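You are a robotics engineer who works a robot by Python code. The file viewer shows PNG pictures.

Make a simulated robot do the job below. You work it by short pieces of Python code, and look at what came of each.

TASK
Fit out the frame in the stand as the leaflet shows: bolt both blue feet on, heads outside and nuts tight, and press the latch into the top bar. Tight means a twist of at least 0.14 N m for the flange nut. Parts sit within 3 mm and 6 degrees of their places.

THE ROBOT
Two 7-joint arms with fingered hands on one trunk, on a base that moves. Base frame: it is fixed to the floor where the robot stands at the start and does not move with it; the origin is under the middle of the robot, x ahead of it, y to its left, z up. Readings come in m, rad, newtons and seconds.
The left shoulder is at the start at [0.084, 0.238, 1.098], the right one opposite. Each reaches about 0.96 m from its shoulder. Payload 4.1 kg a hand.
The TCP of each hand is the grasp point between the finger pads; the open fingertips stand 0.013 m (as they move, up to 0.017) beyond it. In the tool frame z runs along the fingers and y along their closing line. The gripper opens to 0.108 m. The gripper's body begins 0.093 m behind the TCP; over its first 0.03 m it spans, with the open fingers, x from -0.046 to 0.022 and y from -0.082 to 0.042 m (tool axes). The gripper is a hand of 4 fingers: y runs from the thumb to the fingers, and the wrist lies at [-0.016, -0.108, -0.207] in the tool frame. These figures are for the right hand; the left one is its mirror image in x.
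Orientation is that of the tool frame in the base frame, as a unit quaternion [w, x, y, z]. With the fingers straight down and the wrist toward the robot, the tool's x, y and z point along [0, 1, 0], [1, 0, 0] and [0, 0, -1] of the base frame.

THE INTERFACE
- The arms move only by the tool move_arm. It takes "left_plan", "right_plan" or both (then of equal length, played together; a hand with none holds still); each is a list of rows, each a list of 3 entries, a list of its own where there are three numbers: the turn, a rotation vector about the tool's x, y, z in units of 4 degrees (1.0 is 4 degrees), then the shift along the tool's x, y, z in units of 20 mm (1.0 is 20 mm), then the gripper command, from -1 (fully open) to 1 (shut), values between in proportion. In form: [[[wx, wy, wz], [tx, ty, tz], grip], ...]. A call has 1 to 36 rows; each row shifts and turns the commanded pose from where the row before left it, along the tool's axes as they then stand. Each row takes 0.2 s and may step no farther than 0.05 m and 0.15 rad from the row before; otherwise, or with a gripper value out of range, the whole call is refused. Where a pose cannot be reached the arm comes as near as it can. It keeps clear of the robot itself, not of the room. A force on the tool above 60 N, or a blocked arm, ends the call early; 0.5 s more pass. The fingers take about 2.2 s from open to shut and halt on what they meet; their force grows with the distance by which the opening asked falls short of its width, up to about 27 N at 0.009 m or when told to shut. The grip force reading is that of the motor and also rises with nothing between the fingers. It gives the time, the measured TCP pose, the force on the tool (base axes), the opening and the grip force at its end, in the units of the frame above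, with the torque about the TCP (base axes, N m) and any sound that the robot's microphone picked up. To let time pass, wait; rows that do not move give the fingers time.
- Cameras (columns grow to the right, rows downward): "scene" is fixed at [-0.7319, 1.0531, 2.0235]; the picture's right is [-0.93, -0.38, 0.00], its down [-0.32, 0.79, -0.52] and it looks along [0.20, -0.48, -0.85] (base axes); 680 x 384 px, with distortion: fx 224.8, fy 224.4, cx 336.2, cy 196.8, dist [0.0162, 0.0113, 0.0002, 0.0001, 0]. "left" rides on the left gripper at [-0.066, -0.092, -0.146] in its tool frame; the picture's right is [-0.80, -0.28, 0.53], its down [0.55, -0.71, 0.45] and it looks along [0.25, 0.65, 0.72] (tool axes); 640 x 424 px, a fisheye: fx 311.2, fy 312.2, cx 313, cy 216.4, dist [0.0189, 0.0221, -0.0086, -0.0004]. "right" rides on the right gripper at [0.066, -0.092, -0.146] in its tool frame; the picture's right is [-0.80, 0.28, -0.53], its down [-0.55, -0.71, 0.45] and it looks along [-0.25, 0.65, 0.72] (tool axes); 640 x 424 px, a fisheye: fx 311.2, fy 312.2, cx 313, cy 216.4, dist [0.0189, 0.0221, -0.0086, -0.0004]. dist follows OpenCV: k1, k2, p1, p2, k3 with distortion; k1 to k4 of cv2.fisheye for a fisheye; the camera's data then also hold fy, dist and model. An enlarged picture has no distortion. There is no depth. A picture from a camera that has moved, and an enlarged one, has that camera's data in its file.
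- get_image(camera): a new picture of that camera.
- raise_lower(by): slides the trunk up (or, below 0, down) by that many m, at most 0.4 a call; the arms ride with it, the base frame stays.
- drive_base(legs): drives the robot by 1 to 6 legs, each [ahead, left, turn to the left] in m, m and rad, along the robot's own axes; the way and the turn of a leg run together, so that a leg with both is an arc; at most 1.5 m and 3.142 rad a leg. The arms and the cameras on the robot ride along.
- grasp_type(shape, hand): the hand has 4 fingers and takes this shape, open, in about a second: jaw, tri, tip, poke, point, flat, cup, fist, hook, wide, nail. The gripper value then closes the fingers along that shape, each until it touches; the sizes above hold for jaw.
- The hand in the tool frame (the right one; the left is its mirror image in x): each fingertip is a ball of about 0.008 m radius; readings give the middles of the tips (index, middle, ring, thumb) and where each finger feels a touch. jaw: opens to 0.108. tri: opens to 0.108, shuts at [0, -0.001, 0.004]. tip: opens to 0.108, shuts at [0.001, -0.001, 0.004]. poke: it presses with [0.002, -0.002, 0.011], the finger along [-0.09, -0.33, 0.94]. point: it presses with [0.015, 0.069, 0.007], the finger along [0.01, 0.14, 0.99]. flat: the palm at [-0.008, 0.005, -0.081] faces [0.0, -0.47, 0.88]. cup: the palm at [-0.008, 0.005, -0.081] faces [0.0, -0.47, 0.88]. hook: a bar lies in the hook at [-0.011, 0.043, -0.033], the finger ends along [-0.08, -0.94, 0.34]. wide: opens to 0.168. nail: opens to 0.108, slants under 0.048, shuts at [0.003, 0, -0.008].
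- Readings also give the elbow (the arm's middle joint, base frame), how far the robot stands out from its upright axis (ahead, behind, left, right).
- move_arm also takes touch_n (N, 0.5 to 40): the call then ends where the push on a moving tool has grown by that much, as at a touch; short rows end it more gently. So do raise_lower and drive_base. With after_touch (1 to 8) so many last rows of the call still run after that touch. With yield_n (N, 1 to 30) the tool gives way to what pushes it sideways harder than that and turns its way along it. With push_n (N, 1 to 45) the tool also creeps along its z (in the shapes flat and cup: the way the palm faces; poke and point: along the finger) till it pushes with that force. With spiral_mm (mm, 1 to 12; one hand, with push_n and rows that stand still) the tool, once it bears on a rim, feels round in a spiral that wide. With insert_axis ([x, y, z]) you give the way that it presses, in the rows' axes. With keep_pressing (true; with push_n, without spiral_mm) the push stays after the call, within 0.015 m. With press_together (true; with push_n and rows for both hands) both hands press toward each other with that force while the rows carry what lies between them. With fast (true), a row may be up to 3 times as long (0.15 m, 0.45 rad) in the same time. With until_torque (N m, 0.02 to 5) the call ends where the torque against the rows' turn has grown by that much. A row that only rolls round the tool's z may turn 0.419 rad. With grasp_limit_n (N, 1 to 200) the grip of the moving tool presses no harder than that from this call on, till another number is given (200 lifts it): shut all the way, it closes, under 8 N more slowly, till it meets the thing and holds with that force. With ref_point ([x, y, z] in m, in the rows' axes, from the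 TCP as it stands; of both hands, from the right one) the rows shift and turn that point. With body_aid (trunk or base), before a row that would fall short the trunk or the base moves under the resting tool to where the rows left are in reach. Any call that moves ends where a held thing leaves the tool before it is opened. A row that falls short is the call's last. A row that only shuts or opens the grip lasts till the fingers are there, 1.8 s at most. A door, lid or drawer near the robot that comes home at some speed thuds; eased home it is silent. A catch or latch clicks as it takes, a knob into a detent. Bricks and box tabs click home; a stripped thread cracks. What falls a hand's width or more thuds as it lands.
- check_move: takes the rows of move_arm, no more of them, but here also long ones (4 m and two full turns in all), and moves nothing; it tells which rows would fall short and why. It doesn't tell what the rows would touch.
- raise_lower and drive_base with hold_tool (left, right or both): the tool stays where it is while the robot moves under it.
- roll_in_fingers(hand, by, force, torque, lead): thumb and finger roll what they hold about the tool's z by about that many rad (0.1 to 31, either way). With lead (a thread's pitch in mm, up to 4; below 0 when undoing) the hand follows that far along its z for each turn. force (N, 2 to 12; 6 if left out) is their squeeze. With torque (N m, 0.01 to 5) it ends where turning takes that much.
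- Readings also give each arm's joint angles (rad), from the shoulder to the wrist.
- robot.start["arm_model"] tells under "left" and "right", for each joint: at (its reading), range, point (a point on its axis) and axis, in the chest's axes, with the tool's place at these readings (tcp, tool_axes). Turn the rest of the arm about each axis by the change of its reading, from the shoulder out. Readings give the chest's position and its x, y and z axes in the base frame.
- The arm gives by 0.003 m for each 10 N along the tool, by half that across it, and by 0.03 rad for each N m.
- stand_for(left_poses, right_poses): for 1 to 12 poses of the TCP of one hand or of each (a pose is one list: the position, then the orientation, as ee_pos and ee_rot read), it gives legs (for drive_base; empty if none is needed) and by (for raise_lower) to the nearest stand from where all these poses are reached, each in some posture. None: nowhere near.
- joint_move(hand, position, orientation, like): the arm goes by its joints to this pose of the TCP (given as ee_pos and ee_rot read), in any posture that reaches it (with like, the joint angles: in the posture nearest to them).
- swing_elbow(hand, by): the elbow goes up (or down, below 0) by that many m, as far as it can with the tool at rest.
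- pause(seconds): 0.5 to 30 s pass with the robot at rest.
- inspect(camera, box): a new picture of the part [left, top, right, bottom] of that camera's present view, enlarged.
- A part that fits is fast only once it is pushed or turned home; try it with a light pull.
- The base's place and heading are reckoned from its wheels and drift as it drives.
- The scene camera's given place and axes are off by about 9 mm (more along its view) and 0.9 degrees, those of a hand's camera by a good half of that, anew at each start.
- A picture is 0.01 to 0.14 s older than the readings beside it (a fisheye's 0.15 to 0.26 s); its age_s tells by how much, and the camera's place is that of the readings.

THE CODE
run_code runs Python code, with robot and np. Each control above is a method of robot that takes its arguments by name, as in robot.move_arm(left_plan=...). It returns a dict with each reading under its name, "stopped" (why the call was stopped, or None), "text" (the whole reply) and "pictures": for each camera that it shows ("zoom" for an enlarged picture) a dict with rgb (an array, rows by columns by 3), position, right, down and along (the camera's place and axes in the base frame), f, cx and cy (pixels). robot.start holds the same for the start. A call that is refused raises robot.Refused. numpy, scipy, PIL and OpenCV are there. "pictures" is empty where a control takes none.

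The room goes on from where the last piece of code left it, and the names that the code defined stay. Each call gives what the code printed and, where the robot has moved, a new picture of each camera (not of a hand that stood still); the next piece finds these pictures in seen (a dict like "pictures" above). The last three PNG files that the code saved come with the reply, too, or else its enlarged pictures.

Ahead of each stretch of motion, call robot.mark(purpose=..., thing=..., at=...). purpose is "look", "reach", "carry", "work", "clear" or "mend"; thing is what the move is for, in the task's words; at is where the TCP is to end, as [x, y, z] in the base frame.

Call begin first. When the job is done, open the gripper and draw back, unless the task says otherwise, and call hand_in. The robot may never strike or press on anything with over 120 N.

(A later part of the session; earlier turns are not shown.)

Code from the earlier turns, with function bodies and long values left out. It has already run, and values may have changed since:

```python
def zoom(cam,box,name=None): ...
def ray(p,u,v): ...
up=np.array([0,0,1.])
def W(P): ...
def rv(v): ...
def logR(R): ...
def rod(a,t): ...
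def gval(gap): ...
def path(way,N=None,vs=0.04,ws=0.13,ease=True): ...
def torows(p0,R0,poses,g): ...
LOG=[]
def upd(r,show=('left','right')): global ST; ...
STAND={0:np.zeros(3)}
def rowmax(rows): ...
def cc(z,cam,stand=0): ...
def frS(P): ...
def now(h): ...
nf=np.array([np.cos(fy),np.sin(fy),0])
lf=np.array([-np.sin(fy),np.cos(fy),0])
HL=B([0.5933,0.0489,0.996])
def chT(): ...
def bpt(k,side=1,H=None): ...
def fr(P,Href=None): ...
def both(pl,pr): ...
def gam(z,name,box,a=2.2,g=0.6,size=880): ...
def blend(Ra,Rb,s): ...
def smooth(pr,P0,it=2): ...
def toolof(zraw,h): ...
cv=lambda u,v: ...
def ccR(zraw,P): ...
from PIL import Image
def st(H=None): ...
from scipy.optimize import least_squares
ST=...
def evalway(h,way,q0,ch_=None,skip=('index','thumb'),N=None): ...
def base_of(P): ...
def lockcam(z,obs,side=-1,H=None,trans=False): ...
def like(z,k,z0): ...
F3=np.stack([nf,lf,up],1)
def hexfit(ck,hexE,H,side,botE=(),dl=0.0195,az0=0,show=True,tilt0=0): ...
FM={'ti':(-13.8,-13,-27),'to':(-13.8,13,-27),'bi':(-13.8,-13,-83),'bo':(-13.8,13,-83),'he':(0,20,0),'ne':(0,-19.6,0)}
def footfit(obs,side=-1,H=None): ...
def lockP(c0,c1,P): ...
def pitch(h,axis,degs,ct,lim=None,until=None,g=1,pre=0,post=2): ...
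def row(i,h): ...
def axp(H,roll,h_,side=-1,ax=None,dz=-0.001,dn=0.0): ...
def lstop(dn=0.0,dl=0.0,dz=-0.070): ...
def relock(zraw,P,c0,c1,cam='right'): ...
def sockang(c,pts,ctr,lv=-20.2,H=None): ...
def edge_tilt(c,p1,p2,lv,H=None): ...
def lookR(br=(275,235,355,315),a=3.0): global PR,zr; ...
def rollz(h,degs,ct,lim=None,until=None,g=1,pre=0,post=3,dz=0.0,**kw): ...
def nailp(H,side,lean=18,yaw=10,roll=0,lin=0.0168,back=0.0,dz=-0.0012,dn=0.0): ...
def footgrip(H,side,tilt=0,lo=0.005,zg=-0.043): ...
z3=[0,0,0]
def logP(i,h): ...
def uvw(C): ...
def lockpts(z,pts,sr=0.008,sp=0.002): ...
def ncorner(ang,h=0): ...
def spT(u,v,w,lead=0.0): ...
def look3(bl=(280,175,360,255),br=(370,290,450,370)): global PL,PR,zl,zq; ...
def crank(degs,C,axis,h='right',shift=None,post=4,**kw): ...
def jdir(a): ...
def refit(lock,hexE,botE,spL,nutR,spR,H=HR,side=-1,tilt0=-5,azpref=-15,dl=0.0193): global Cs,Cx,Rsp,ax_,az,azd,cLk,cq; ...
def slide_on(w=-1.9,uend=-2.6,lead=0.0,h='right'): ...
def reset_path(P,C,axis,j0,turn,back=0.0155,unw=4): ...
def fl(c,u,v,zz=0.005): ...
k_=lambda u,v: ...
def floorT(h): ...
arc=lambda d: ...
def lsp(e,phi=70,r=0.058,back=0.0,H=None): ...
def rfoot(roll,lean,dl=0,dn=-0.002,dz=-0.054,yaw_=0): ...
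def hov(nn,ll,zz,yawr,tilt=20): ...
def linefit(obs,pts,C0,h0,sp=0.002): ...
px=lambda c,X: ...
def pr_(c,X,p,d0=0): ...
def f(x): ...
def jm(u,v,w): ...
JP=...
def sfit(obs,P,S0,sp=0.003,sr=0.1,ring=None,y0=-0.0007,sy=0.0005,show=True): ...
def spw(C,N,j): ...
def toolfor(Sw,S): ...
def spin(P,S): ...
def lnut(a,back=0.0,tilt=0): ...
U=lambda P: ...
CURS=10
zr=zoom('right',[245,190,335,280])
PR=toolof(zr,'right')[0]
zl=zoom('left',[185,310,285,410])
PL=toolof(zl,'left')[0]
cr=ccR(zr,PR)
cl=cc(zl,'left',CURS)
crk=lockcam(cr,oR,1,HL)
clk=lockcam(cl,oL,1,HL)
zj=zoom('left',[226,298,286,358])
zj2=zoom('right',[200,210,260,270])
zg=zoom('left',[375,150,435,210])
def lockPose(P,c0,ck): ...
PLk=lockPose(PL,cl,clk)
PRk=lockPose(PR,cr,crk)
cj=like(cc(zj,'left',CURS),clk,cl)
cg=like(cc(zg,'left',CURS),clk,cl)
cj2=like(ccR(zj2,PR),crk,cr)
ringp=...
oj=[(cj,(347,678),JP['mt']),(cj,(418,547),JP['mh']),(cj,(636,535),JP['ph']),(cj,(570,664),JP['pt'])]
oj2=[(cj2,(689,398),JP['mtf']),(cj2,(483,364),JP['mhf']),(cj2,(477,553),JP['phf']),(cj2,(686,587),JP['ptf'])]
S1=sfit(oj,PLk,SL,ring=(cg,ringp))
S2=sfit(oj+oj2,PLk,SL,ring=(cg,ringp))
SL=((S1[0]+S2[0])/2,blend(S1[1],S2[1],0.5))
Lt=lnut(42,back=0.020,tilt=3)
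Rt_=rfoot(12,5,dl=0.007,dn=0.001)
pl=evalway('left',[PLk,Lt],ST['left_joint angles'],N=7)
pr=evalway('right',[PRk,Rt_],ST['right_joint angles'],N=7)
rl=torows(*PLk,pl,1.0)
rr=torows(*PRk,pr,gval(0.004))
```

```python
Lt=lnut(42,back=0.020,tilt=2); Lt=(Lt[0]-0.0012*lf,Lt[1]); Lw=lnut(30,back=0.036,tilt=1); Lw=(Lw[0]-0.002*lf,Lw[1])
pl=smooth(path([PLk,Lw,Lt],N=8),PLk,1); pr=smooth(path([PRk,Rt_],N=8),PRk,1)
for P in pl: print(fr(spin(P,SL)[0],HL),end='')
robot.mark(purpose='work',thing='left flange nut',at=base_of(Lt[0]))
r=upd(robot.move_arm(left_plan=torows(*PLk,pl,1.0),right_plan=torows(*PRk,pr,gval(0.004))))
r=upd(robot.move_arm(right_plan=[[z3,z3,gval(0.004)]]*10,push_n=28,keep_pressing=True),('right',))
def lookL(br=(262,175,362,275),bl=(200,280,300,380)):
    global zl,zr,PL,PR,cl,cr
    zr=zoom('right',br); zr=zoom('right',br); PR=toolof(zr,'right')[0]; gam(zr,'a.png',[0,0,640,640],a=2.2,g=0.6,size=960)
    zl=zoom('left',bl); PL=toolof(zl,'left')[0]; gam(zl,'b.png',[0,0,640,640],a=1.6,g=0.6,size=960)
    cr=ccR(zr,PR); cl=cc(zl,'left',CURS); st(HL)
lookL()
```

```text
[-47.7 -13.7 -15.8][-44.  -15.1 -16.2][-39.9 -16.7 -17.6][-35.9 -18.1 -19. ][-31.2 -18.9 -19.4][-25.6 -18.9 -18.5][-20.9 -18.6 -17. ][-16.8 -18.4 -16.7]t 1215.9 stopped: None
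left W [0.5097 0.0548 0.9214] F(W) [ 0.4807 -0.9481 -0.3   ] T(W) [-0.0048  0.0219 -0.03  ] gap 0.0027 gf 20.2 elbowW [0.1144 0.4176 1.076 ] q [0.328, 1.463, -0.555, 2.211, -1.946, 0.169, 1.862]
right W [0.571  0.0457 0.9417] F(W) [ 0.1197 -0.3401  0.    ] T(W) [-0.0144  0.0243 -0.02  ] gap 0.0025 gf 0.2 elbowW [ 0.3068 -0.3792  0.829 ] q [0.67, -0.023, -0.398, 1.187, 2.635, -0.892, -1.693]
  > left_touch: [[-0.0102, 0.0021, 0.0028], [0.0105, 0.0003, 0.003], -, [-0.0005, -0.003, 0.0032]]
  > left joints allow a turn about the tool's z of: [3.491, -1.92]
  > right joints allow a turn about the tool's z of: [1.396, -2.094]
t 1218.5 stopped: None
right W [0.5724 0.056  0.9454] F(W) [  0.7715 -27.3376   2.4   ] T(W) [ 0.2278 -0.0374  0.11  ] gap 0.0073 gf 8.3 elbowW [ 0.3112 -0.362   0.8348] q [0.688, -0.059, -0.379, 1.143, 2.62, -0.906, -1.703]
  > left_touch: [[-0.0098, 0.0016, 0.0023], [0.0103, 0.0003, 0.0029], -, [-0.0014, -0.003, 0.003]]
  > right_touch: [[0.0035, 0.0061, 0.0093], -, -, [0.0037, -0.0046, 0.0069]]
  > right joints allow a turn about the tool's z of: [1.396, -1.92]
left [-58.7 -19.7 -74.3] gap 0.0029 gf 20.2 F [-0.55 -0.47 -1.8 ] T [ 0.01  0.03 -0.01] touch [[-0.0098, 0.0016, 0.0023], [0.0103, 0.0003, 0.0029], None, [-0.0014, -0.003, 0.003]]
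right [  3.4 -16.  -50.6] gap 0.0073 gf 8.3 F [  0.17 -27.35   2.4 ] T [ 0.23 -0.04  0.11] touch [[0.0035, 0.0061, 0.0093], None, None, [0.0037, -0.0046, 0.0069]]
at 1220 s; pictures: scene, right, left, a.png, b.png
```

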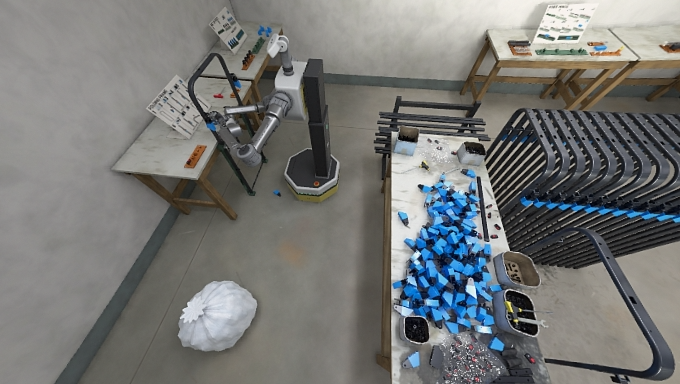

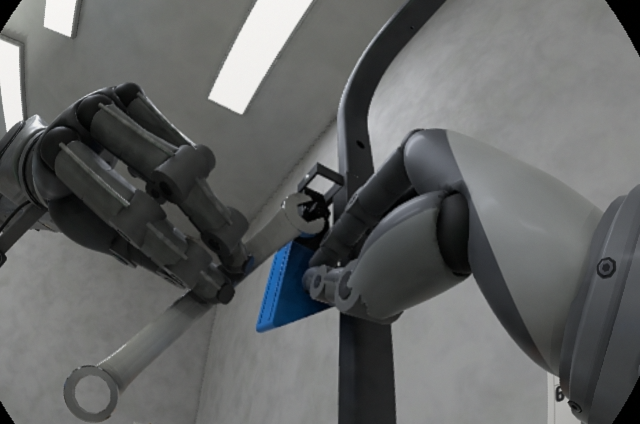

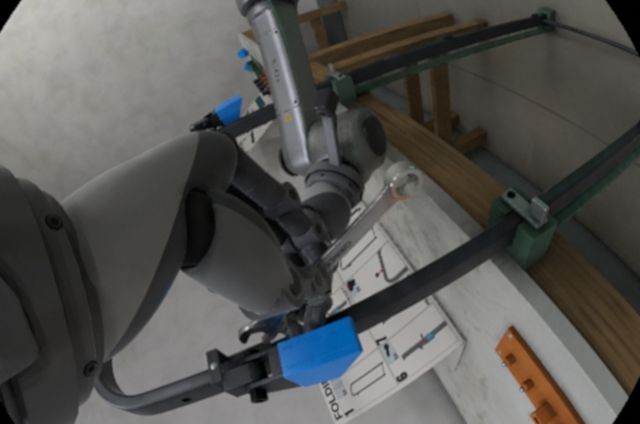

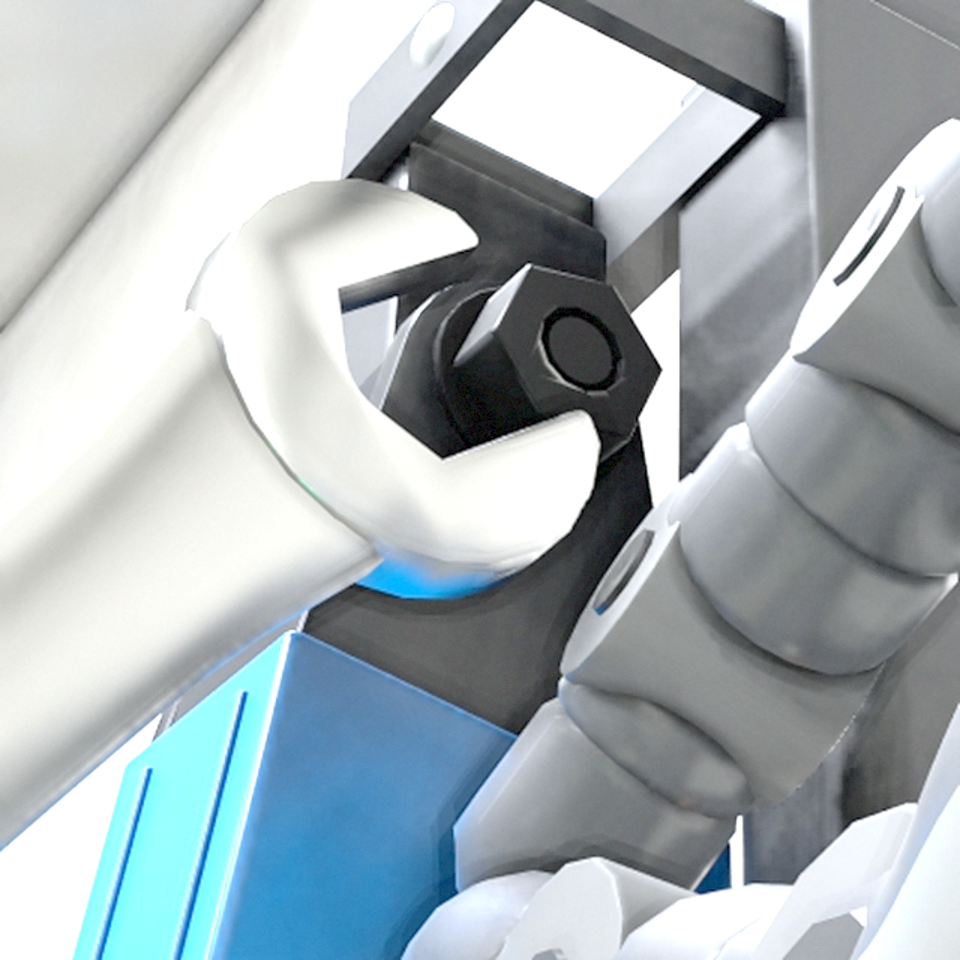

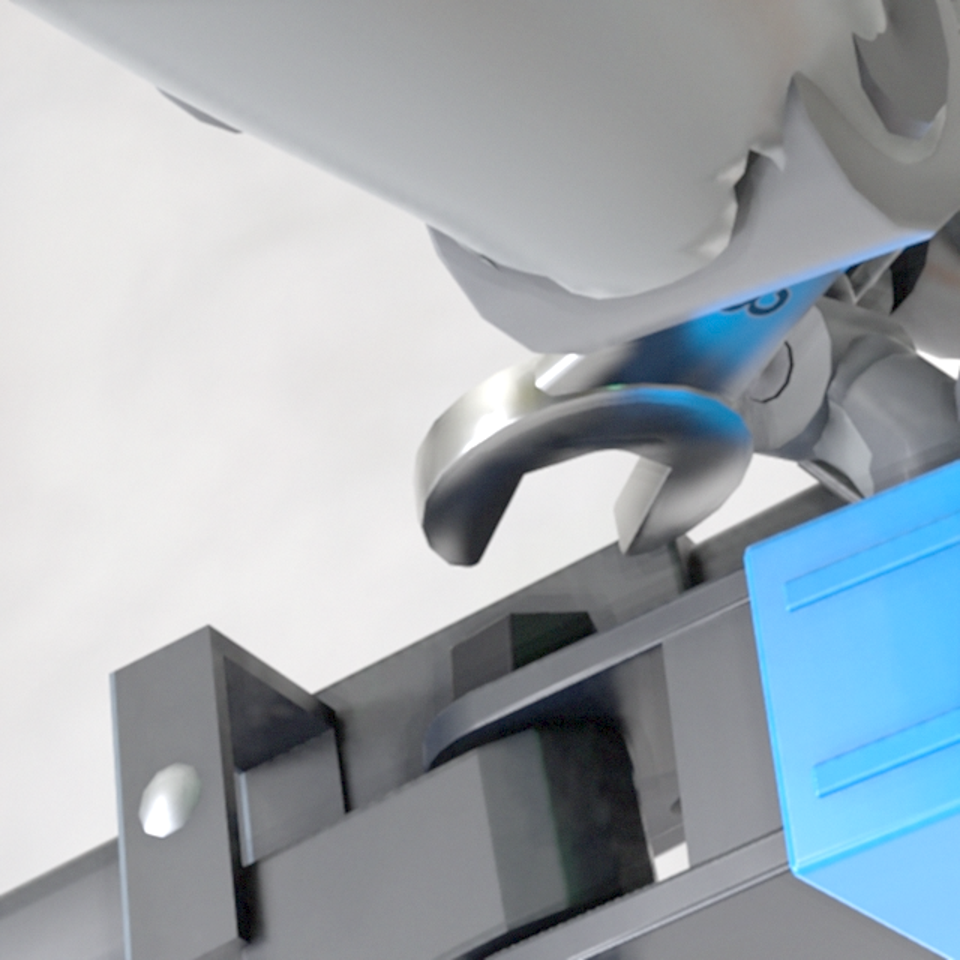

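```python
def bundle(P,S,cS,cB,H,side,brS={},brB={},nutS=(),nutB=(),jawS={},jawB={},ringS=None,az0=0,tilt0=4,dl=0.0193,ssp=0.001,ssr=0.03):
    """P,S: the spanner hand's pose and the spanner in it; cS its camera, cB the braking hand's. nut points: (pixel, corner angle, depth mm)"""
    def cam(c,x,piv):
        q=dict(c); Rm=rv(x[:3]); q['position']=piv+Rm@(c['position']-piv)+x[3:6]
        for k_ in ('right','down','along'): q[k_]=Rm@c[k_]
        return q
    def mk(x):
        Pk=(P[0]+x[3:6],rv(x[:3])@P[1]); Rt=rv((x[15]+side*np.radians(tilt0))*nf+x[16]*up)
        Cn=H-side*dl*lf-0.002*up+F3@x[12:15]; Sk=(S[0]+x[18:21],rv(x[21:24])@S[1])
        return Pk,Cn,Rt,Sk
    def f(x):
        Pk,Cn,Rt,Sk=mk(x); a=cam(cS,x[:6],P[0]); b=cam(cB,x[6:12],H); Sw=spin(Pk,Sk); r=[]
        def add(c,X,p,s): o,d=ray(c,*cv(*p)); Y=X-o; r.extend((Y-d*(Y@d))/s)
        for c,br in ((a,brS),(b,brB)):
            for k,p in br.items(): add(c,bpt(k,side,H),p,0.0004)
        for c,nu in ((a,nutS),(b,nutB)):
            for p,ang,dep in nu: add(c,Cn+Rt@(0.00742*jdir(az0+ang+np.degrees(x[17]))+side*dep*1e-3*lf),p,0.0002)
        for c,jw in ((a,jawS),(b,jawB)):
            for k,p in jw.items(): add(c,Sw[0]+Sw[1]@JP[k],p,0.0003)
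        n_=len(r)
        if ringS is not None: add(cam(ringS[0],x[:6],P[0]),Sw[0]+Sw[1]@np.array([-0.149,0,ringS[2]]),ringS[1],0.0004)
        r.append(Sk[1][:,2]@(np.array([0,-0.0007,0.0035])-Sk[0])/0.0005)
        f.n=n_
        return np.r_[r,x[:3]/0.006,x[3:6]/0.002,x[6:9]/0.006,x[9:12]/0.002,x[12]/0.0012,x[13]/0.0006,x[14]/0.0012,x[15]/0.05,x[16]/0.04,x[17]/0.3,x[18:21]/ssp,x[21:24]/ssr]
    s=least_squares(f,np.zeros(24),x_scale=1e-3,loss='soft_l1'); x=s.x; Pk,Cn,Rt,Sk=mk(x); f(x)
    print('res',np.linalg.norm(s.fun[:f.n].reshape(-1,3),axis=1).round(1)); azd=az0+np.degrees(x[17])
    print('hand shift',(W(x[3:6])*1000).round(1),'nut end',fr(Cn,H),'tilt n %.1f up %.1f corner %.1f'%(np.degrees(x[15])+side*tilt0,np.degrees(x[16]),azd))
    g=Sk[1].T@(np.array([0,-0.0007,0.0035])-Sk[0])*1000
    print('in hand: seat',(Sk[0]*1000).round(1),'h',Sk[1][:,0].round(3),'N',Sk[1][:,2].round(3),'pinch',g.round(1))
    return Pk,Sk,(Cn,Rt,azd,side)
def nutgoal(NT,a,u=-2.6,v=0.0,w=1.9,Ns=1):
    Cn,Rt,azd,side=NT; j=Rt@jdir(a); N=Rt@lf*Ns
    return spw(Cn+1e-3*(u*j+v*(Rt@jdir(a+90))+w*side*(Rt@lf)),N,j)
def relnut(Pk,Sk,NT):
    Cn,Rt,azd,side=NT; Sw=spin(Pk,Sk); j=Rt.T@(Sw[1]@jm(1000,0,0)); a=np.degrees(np.arctan2(j[2],j@nf)); d=Rt.T@(Sw[0]-Cn)*1000
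    print('jaw angle %.1f (flats %.1f)  u %.1f v %.1f w %.1f'%(a,azd-30+60*np.round((a-azd+30)/60),d@jdir(a),d@jdir(a+90),d@lf*side),'normal in nut frame',W(Rt.T@Sw[1][:,2]).round(3)); return a
PLk,Sk,NT=bundle(PL,SL,cl,cr,HL,1,brS={'b':(111,675),'bb':(208,626),'db':(336,709),'sbfi':(683,534)},brB={'db':(785,113),'kfi':(414,143),'a':(349,102)},
   nutS=[((510,614),180,0),((589,612),240,0),((453,650),120,0)],nutB=[((527,264),120,0),((611,285),60,0),((661,371),0,0),((492,333),180,0),((541,416),240,0),((455,367),180,5.3)],
   jawS={'mt':(477,563),'mh':(524,474),'ph':(670,467),'pt':(627,554)},jawB={'mtf':(479,242),'mhf':(337,290),'phf':(443,461),'ptf':(585,411)},az0=12)
relnut(PLk,Sk,NT)
```

```text
res [1.1 0.3 0.9 5.4 1.7 1.1 1.  0.1 0.4 1.7 0.7 0.4 0.3 0.4 1.8 0.7 0.5 0.8 0.4 0.2 0.6 0.7 0.5 0.3]
hand shift [-2.5 -3.9 -0.6] nut end [  0.3 -19.5  -2.3] tilt n 5.7 up -0.6 corner 12.6
in hand: seat [67.4 -8.3 22.6] h [ 0.966 -0.104  0.239] N [-0.083 -0.992 -0.097] pinch [-70.4  -2.3  -0.1]
jaw angle 41.8 (flats 42.6)  u -21.2 v 0.8 w -6.1 normal in nut frame [-0.016  0.998 -0.061]
at 1220 s; pictures: none, as the robot has not moved
```

```python
def slide(h,Pk,Sk,NT,a,u0=-19.5,w=1.6,uend=-2.6,Ns=1):
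    Pa=toolfor(nutgoal(NT,a,u0,0,w,Ns),Sk); Pb=toolfor(nutgoal(NT,a,uend,0,w,Ns),Sk)
    ps=path([Pk,Pa],N=3,ease=False)+path([Pa,Pb],N=6,ease=False)+[Pb]
    return upd(robot.move_arm(**{h+'_plan':torows(*Pk,ps,1.0)},touch_n=5),(h,))
SL=Sk; r=slide('left',PLk,Sk,NT,42.6)
lookL(br=(275,160,365,250),bl=(200,290,300,390))
```

```text
t 1225.5 stopped: None
left W [0.5241 0.061  0.9329] F(W) [ 0.6517 -0.6821 -0.9   ] T(W) [ 0.0241 -0.0268  0.    ] gap 0.0029 gf 19.8 elbowW [0.1336 0.4174 1.1324] q [0.599, 1.574, -0.873, 2.171, -1.792, 0.059, 1.735]
  > left_touch: [[-0.0098, 0.0017, 0.0027], [0.0101, 0.0016, 0.0041], -, [-0.0016, -0.0026, 0.0023]]
  > right_touch: [[0.0037, 0.0058, 0.0099], -, -, [0.0044, -0.0042, 0.0069]]
  > left joints allow a turn about the tool's z of: [3.316, -3.84]
left [-44.7  -9.9 -63.1] gap 0.0029 gf 19.8 F [ 0.64 -0.7  -0.9 ] T [ 0.02 -0.03  0.  ] touch [[-0.0098, 0.0017, 0.0027], [0.0101, 0.0016, 0.0041], None, [-0.0016, -0.0026, 0.0023]]
right [  3.5 -16.1 -50.7] gap 0.007 gf 7.5 F [ -1.91 -26.98   1.6 ] T [ 0.21 -0.02  0.1 ] touch [[0.0037, 0.0058, 0.0099], None, None, [0.0044, -0.0042, 0.0069]]
at 1227 s; pictures: scene, left, a.png, b.png
```

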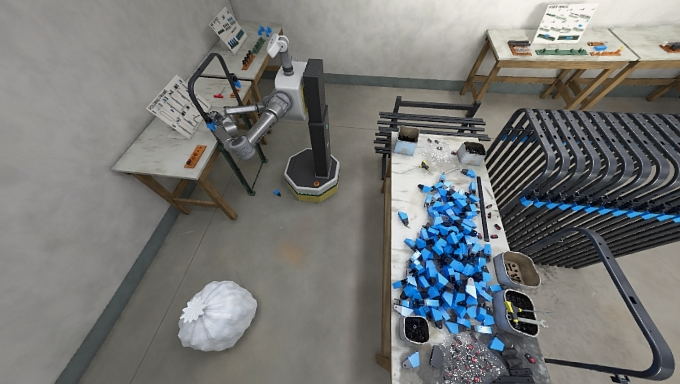

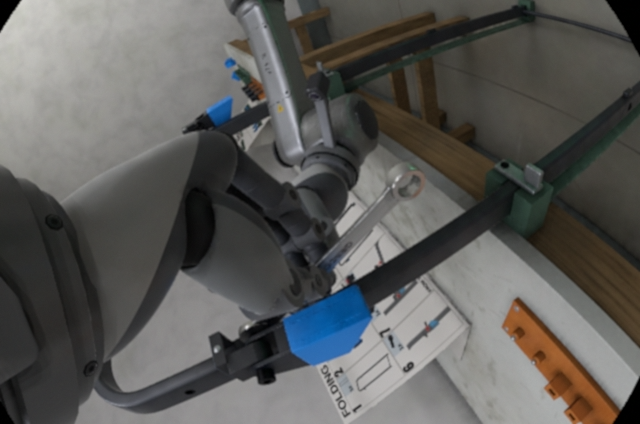

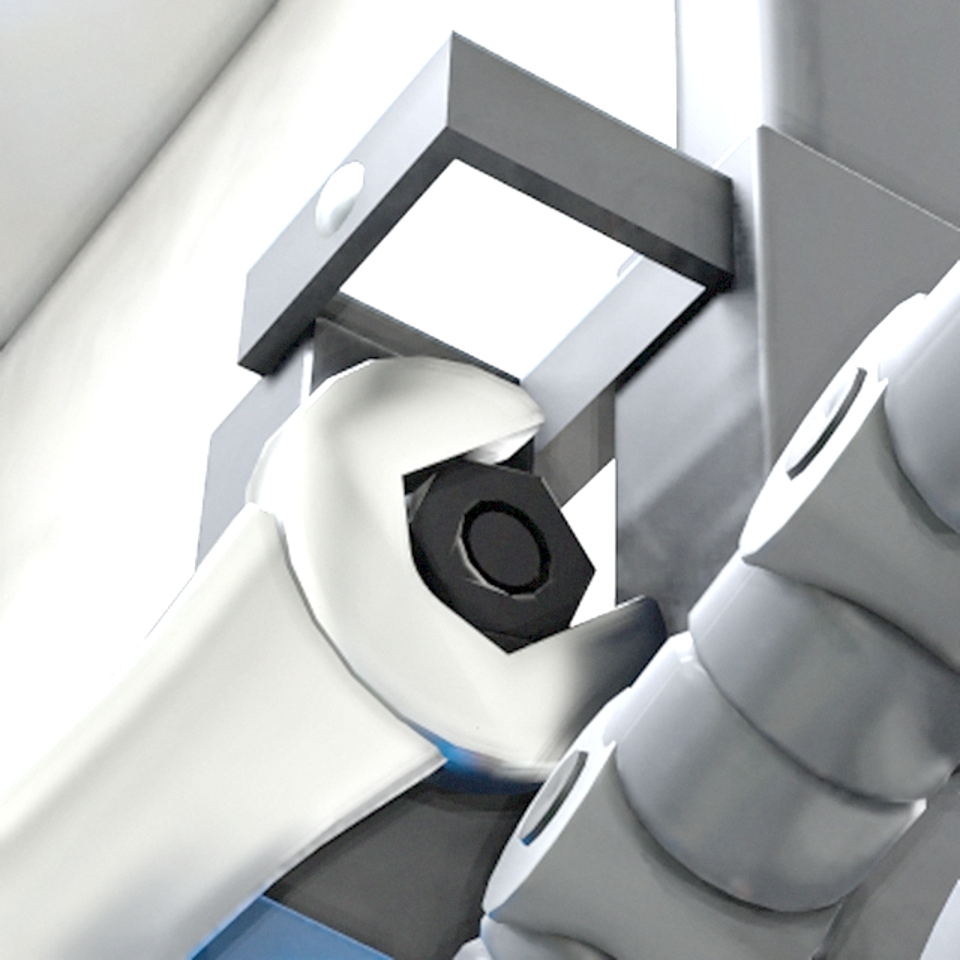

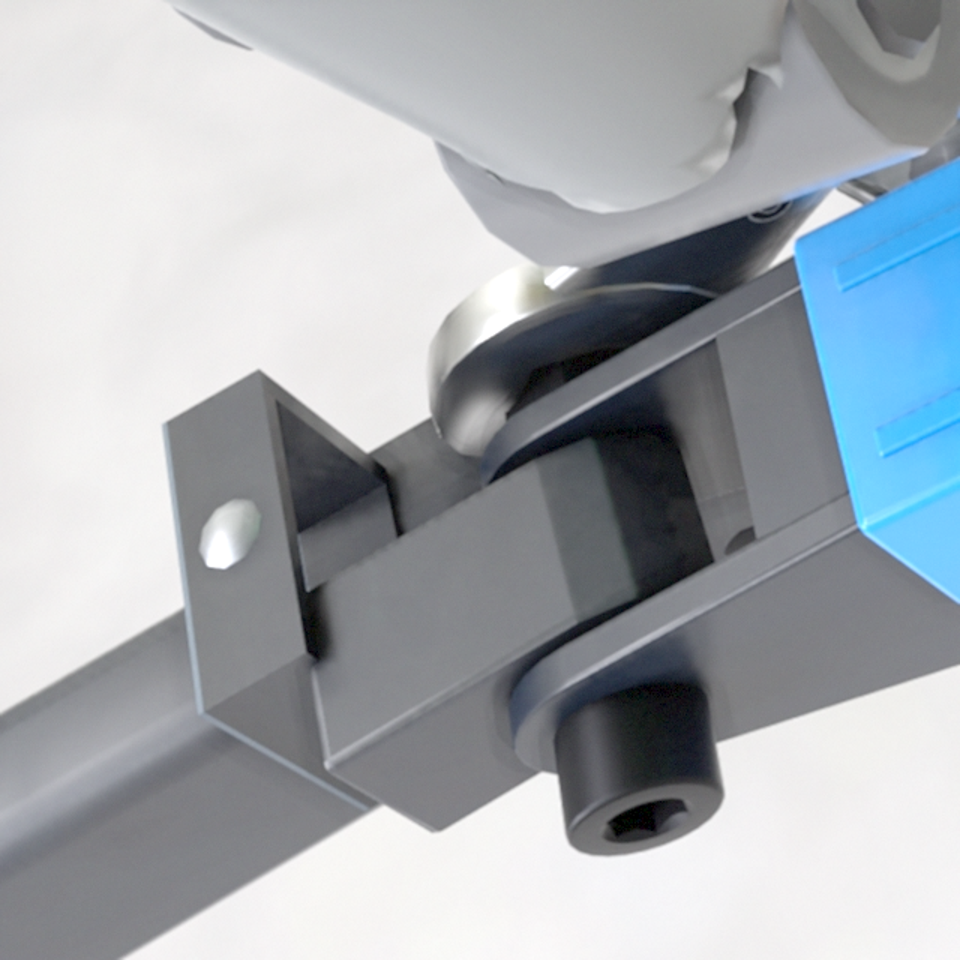

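```python
def crank2(h,S,degs,sgn=1,post=4,**kw):
    ct=S[0]+S[1]@jm(2.2,0,0); ax=S[1][:,2]*sgn; P=now(h)
    rows=[[(ax*d/4).tolist(),z3,1.0] for d in degs]+[[z3,z3,1.0]]*post
    r=upd(robot.move_arm(**{h+'_plan':rows},ref_point=[float(v) for v in ct],**kw),()); P2=now(h); C=P2[0]+P2[1]@ct; A=P2[1]@ax; Rz=rod(up,STAND[CURS][2])
    for hh in ('left','right'):
        F=Rz@np.array(r.get(hh+'_mean force',ST[hh+'_force'])); T=Rz@np.array(ST[hh+'_torque']); p=frS((np.array(ST[hh+'_ee_pos']),np.eye(3)))[0]
        print(hh,'mean' if hh+'_mean force' in r else 'last','F',W(F).round(2),'twist: by force %.3f, with the wrist torque %.3f'%(np.cross(p-C,F)@A,(np.cross(p-C,F)+T)@A))
    print('turned %.1f'%np.degrees(logR(P2[1]@P[1].T)@A)); return r
zs0=zoom('left',[250,360,282,392]); gam(zs0,'c.png',[0,0,640,640],a=3,g=0.6,size=960); cs0=cc(zs0,'left',CURS)
r=crank2('left',SL,[3,5,6,7,7,6,4])
lookL(br=(275,160,365,250),bl=(200,290,300,390))
```

```text
t 1233.2 stopped: None
  > left_touch: [[-0.0104, 0.0024, 0.003], [0.0105, -0.0004, 0.0023], -, [-0.0001, -0.0029, 0.0029]]
  > right_touch: [[0.0036, 0.0054, 0.0093], -, -, [0.0048, -0.0054, 0.0071]]
  > left joints allow a turn about the tool's z of: [3.84, -0.524]
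left mean F [ 1.27  0.59 -2.47] twist: by force -0.206, with the wrist torque -0.187
right mean F [ -2.82 -27.96   0.04] twist: by force 0.103, with the wrist torque 0.149
turned 37.5
left [-70.9 -12.8 -23.5] gap 0.0029 gf 19.5 F [ 1.22  0.28 -2.9 ] T [0.01 0.02 0.02] touch [[-0.0104, 0.0024, 0.003], [0.0105, -0.0004, 0.0023], None, [-0.0001, -0.0029, 0.0029]]
right [  2.6 -16.5 -52.2] gap 0.007 gf 8.0 F [ -2.64 -28.12   0.  ] T [0.08 0.03 0.16] touch [[0.0036, 0.0054, 0.0093], None, None, [0.0048, -0.0054, 0.0071]]
at 1235 s; pictures: scene, left, c.png, a.png, b.png
```

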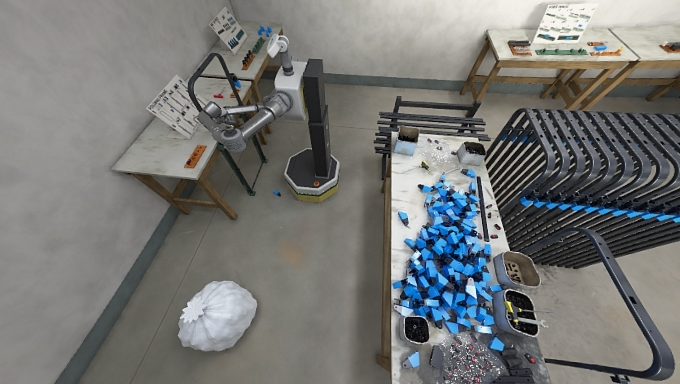

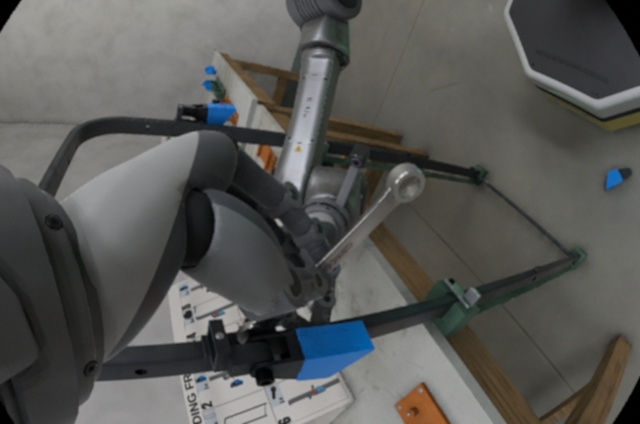

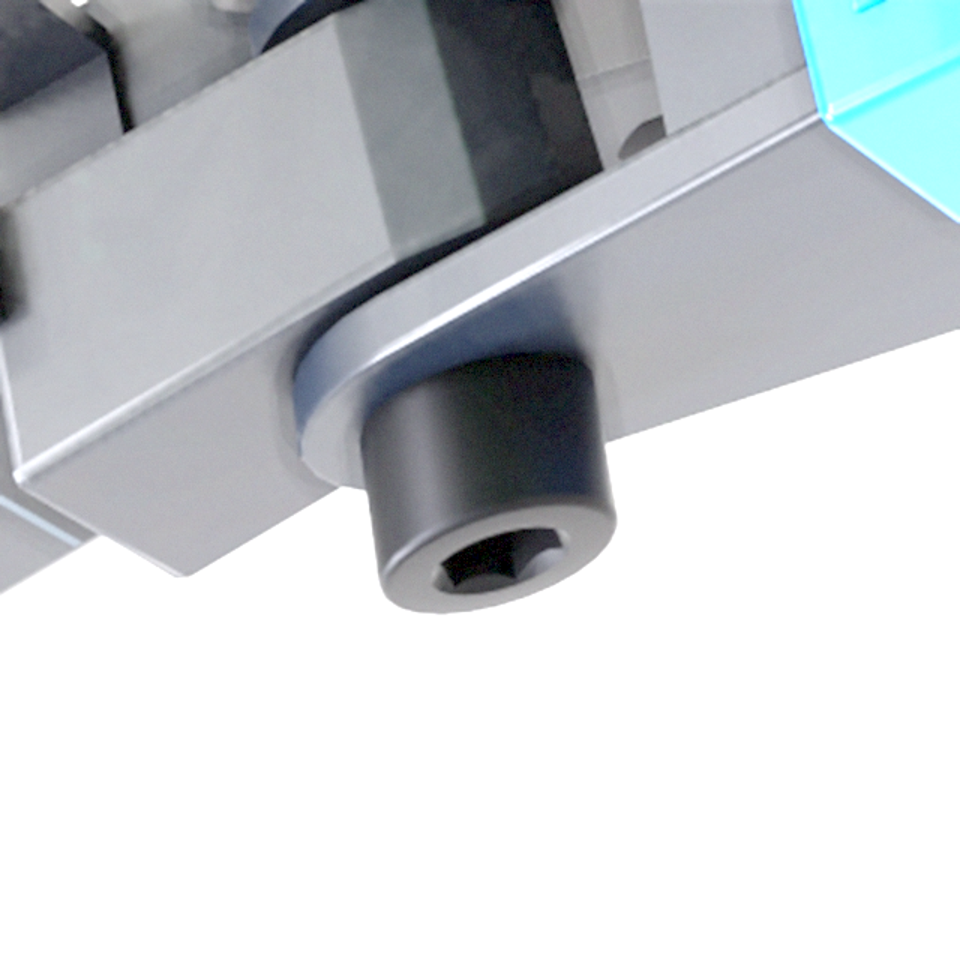

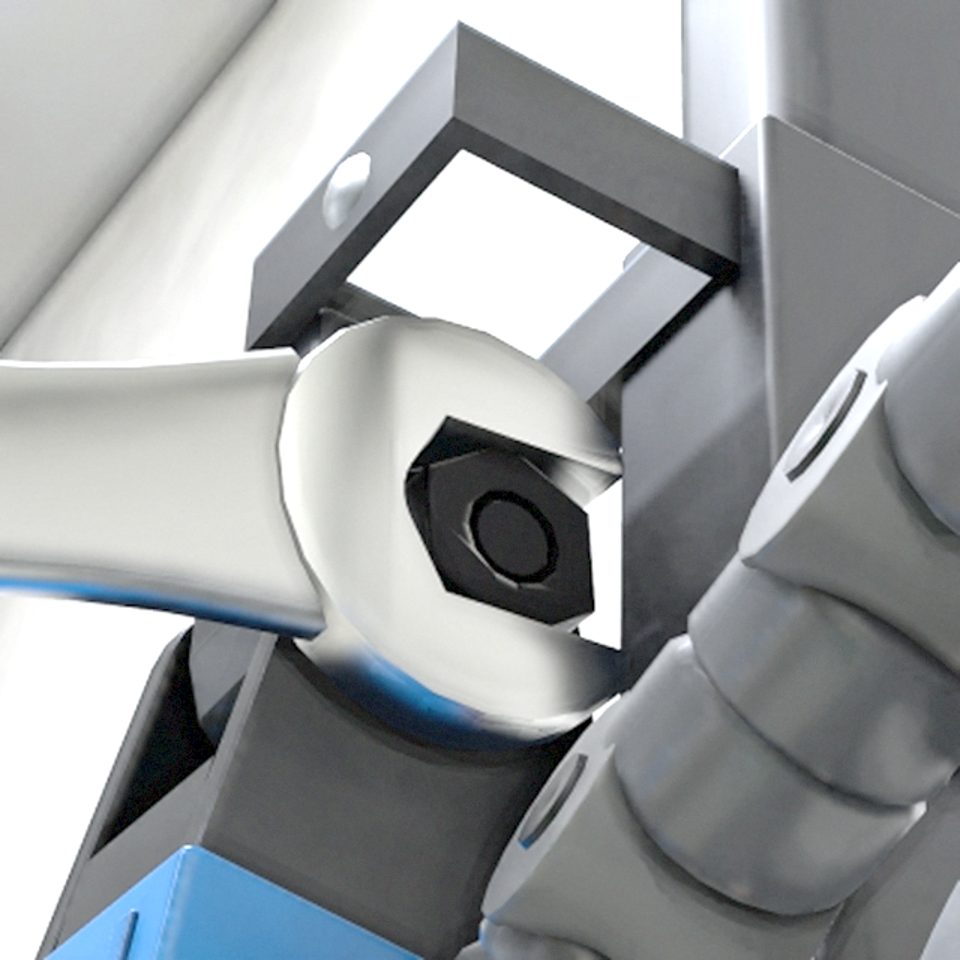

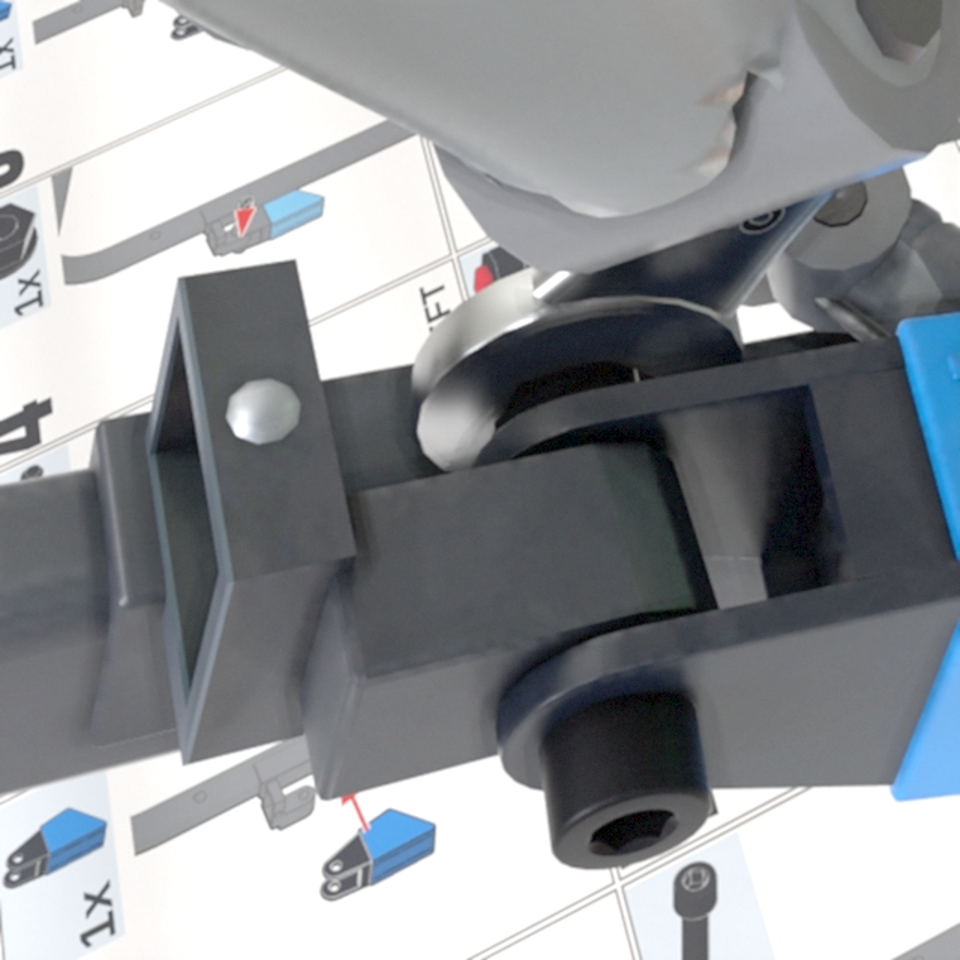

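```python
print(FM)
zs1=zoom('left',[248,360,280,392]); gam(zs1,'c.png',[0,0,640,640],a=3,g=0.6,size=960); cs1=cc(zs1,'left',CURS)
zf=zoom('right',[220,150,420,350]); gam(zf,'a.png',[0,0,640,640],a=1.6,g=0.7,size=960)
zf2=zoom('left',[195,250,385,424]); print(zf2['rgb'].shape); Image.fromarray(zf2['rgb']).resize((int(zf2['rgb'].shape[1]*1.5),int(zf2['rgb'].shape[0]*1.5))).save('b.png')
```

```text
{'ti': (-13.8, -13, -27), 'to': (-13.8, 13, -27), 'bi': (-13.8, -13, -83), 'bo': (-13.8, 13, -83), 'he': (0, 20, 0), 'ne': (0, -19.6, 0)}
(640, 640, 3)
at 1239 s; pictures: c.png, a.png, b.png
```

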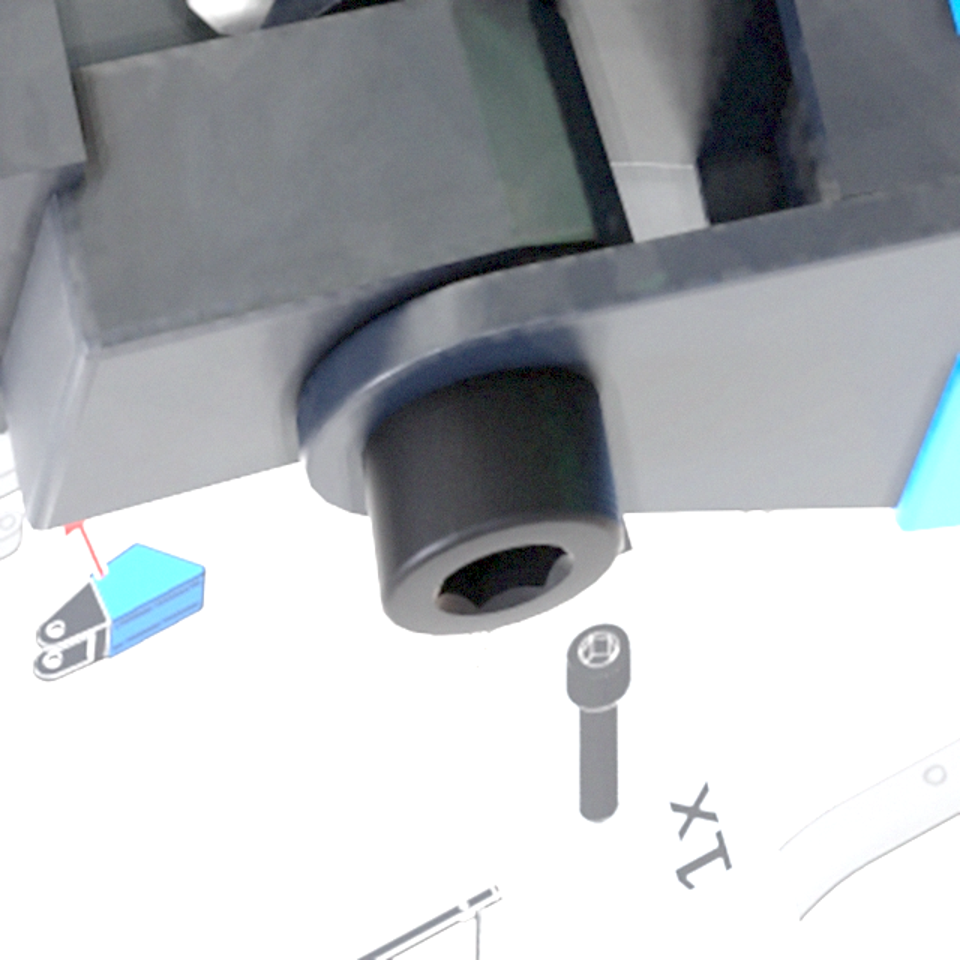

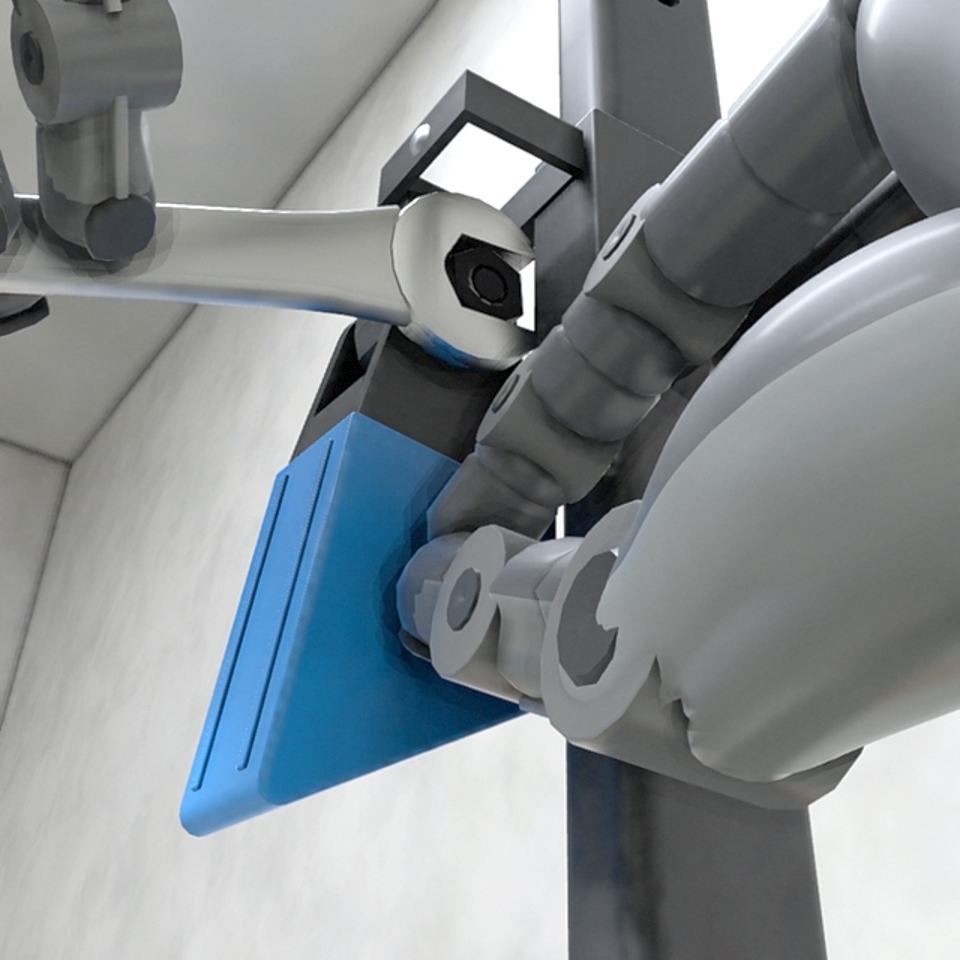

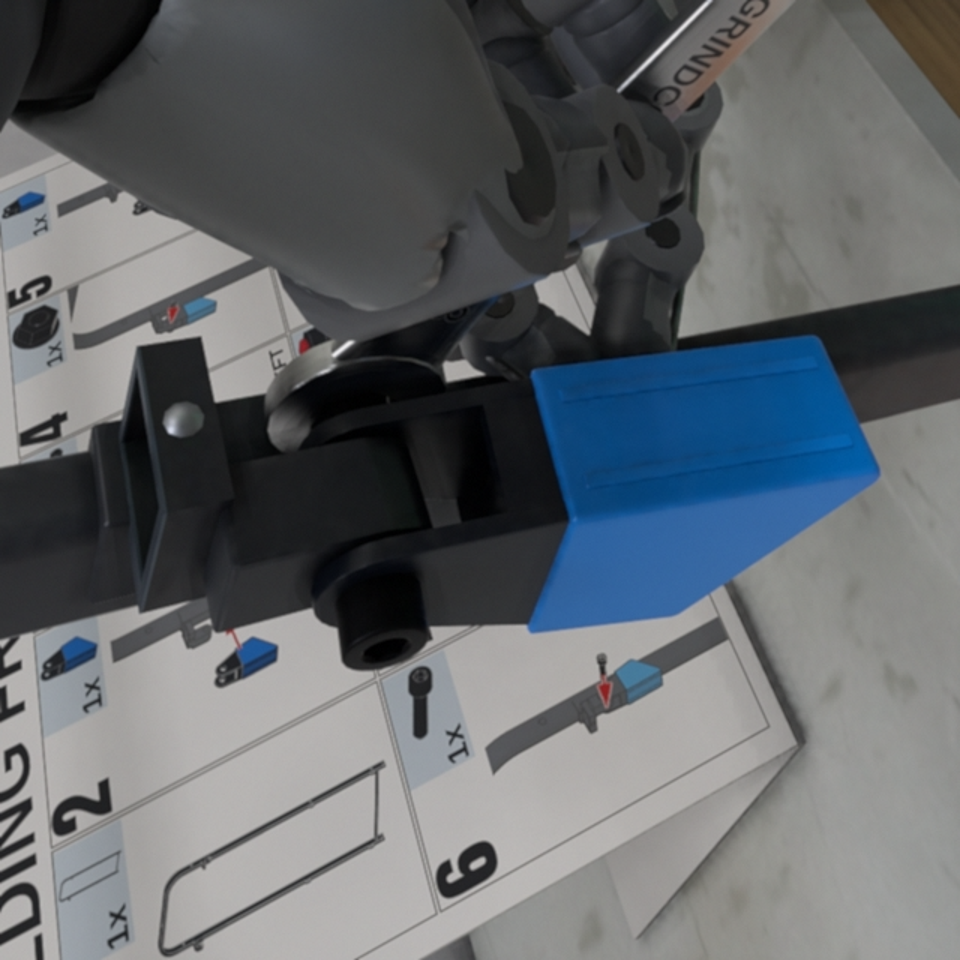

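```python
crk=lockcam(cr,{'b':(459,22),'bb':(455,118),'a':(254,260),'ab':(246,350),'db':(740,272),'stfi':(767,115)},1,HL)
clk=lockcam(cl,{'b':(178,277),'bb':(296,261),'a':(229,582),'ab':(355,555),'c':(186,764),'kf':(358,680),'kb':(328,797),'stfi':(100,423),'stfo':(122,604)},1,HL)
cf=like(ccR(zf,PR),crk,cr); cf2=like(cc(zf2,'left',CURS),clk,cl)
footfit([(cf,'ti',(355,412),1),(cf,'to',(276,472),1),(cf2,'ti',(531,370),1),(cf2,'to',(574,519),1),(cf2,'bi',(823,337),2),(cf2,'bo',(880,474),2)],1,HL)
sockang(cs0,[(456,588),(516,578),(562,549),(441,566)],(499,558),20.2,HL)
sockang(cs1,[(479,610),(541,590),(561,557),(440,597)],(503,578),20.2,HL)
hexfit(crk,[(427,464),(506,446),(588,510),(594,611)],HL,1,dl=0.0195,tilt0=5);
```

```text
res [0.11 0.3  0.31 0.31 0.65 0.16] rot [-0.11 -0.09 -0.25] shift [-0.3 -3.  -0.2]
res [0.18 0.57 0.25 0.22 0.17 0.11 0.61 0.12 0.28] rot [ 0.05  0.02 -0.54] shift [-1.1 -0.9  0.8]
res [0.2 0.1 0.1 0.2 0.4 0.3] shift [-0.4  0.2 -0.9] tilt(+ to leg) -3.2 swing 7.1 yaw 0.1 head end [-0.3 20.1  1.6]
socket corners (angle from up toward +n, mod 60; radius) [[8.9, 3.0], [22.5, 3.3], [9.9, 4.0], [9.4, 3.6]]
socket corners (angle from up toward +n, mod 60; radius) [[18.9, 3.3], [13.8, 4.3], [8.6, 3.3], [0.6, 3.6]]
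hex end [  0.4 -19.4  -2.5] tilt about n 6.2, about up 0.0, corner at -20.6 res 1.3
at 1239 s; pictures: none, as the robot has not moved
```

```python
r=upd(robot.move_arm(right_plan=[[z3,z3,gval(0.004)]]*4,push_n=35,keep_pressing=True),())
r=crank2('left',SL,[3,6,7,7,6,4],post=5)
zs2=zoom('left',[248,360,280,392]); gam(zs2,'c.png',[0,0,640,640],a=3,g=0.6,size=960); cs2=cc(zs2,'left',CURS)
lookL(br=(275,160,365,250),bl=(200,290,300,390))
```

```text
t 1243.3 stopped: None
  > left_touch: [[-0.0099, 0.0025, 0.0036], [0.0101, -0.0007, 0.0031], -, [-0.0001, -0.0044, 0.0025]]
  > right_touch: [[0.0043, 0.0056, 0.0094], -, -, [0.0036, -0.0069, 0.0091]]
  > right joints allow a turn about the tool's z of: [1.396, -1.92]
t 1246.3 stopped: None
  > left_touch: [[-0.0098, 0.0018, 0.0037], [0.0102, 0.0001, 0.0034], -, [-0.0011, -0.0034, 0.0028]]
  > right_touch: [[0.0039, 0.0046, 0.0097], -, -, [0.0038, -0.0058, 0.008]]
  > left joints allow a turn about the tool's z of: [5.236, -0.698]
left mean F [-1.56 -0.42 -3.35] twist: by force -0.270, with the wrist torque -0.326
right mean F [ -2.45 -35.35  -1.01] twist: by force 0.080, with the wrist torque 0.094
turned 33.2
left [-70.4 -17.7  17.9] gap 0.0028 gf 21.1 F [-1.64  0.46 -4.  ] T [-0.03 -0.06 -0.01] touch [[-0.0098, 0.0018, 0.0037], [0.0102, 0.0001, 0.0034], None, [-0.0011, -0.0034, 0.0028]]
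right [  2.6 -16.4 -52.1] gap 0.0075 gf 8.1 F [ -1.75 -35.74  -0.7 ] T [ 0.1  -0.01  0.19] touch [[0.0039, 0.0046, 0.0097], None, None, [0.0038, -0.0058, 0.008]]
at 1248 s; pictures: scene, left, c.png, a.png, b.png
```

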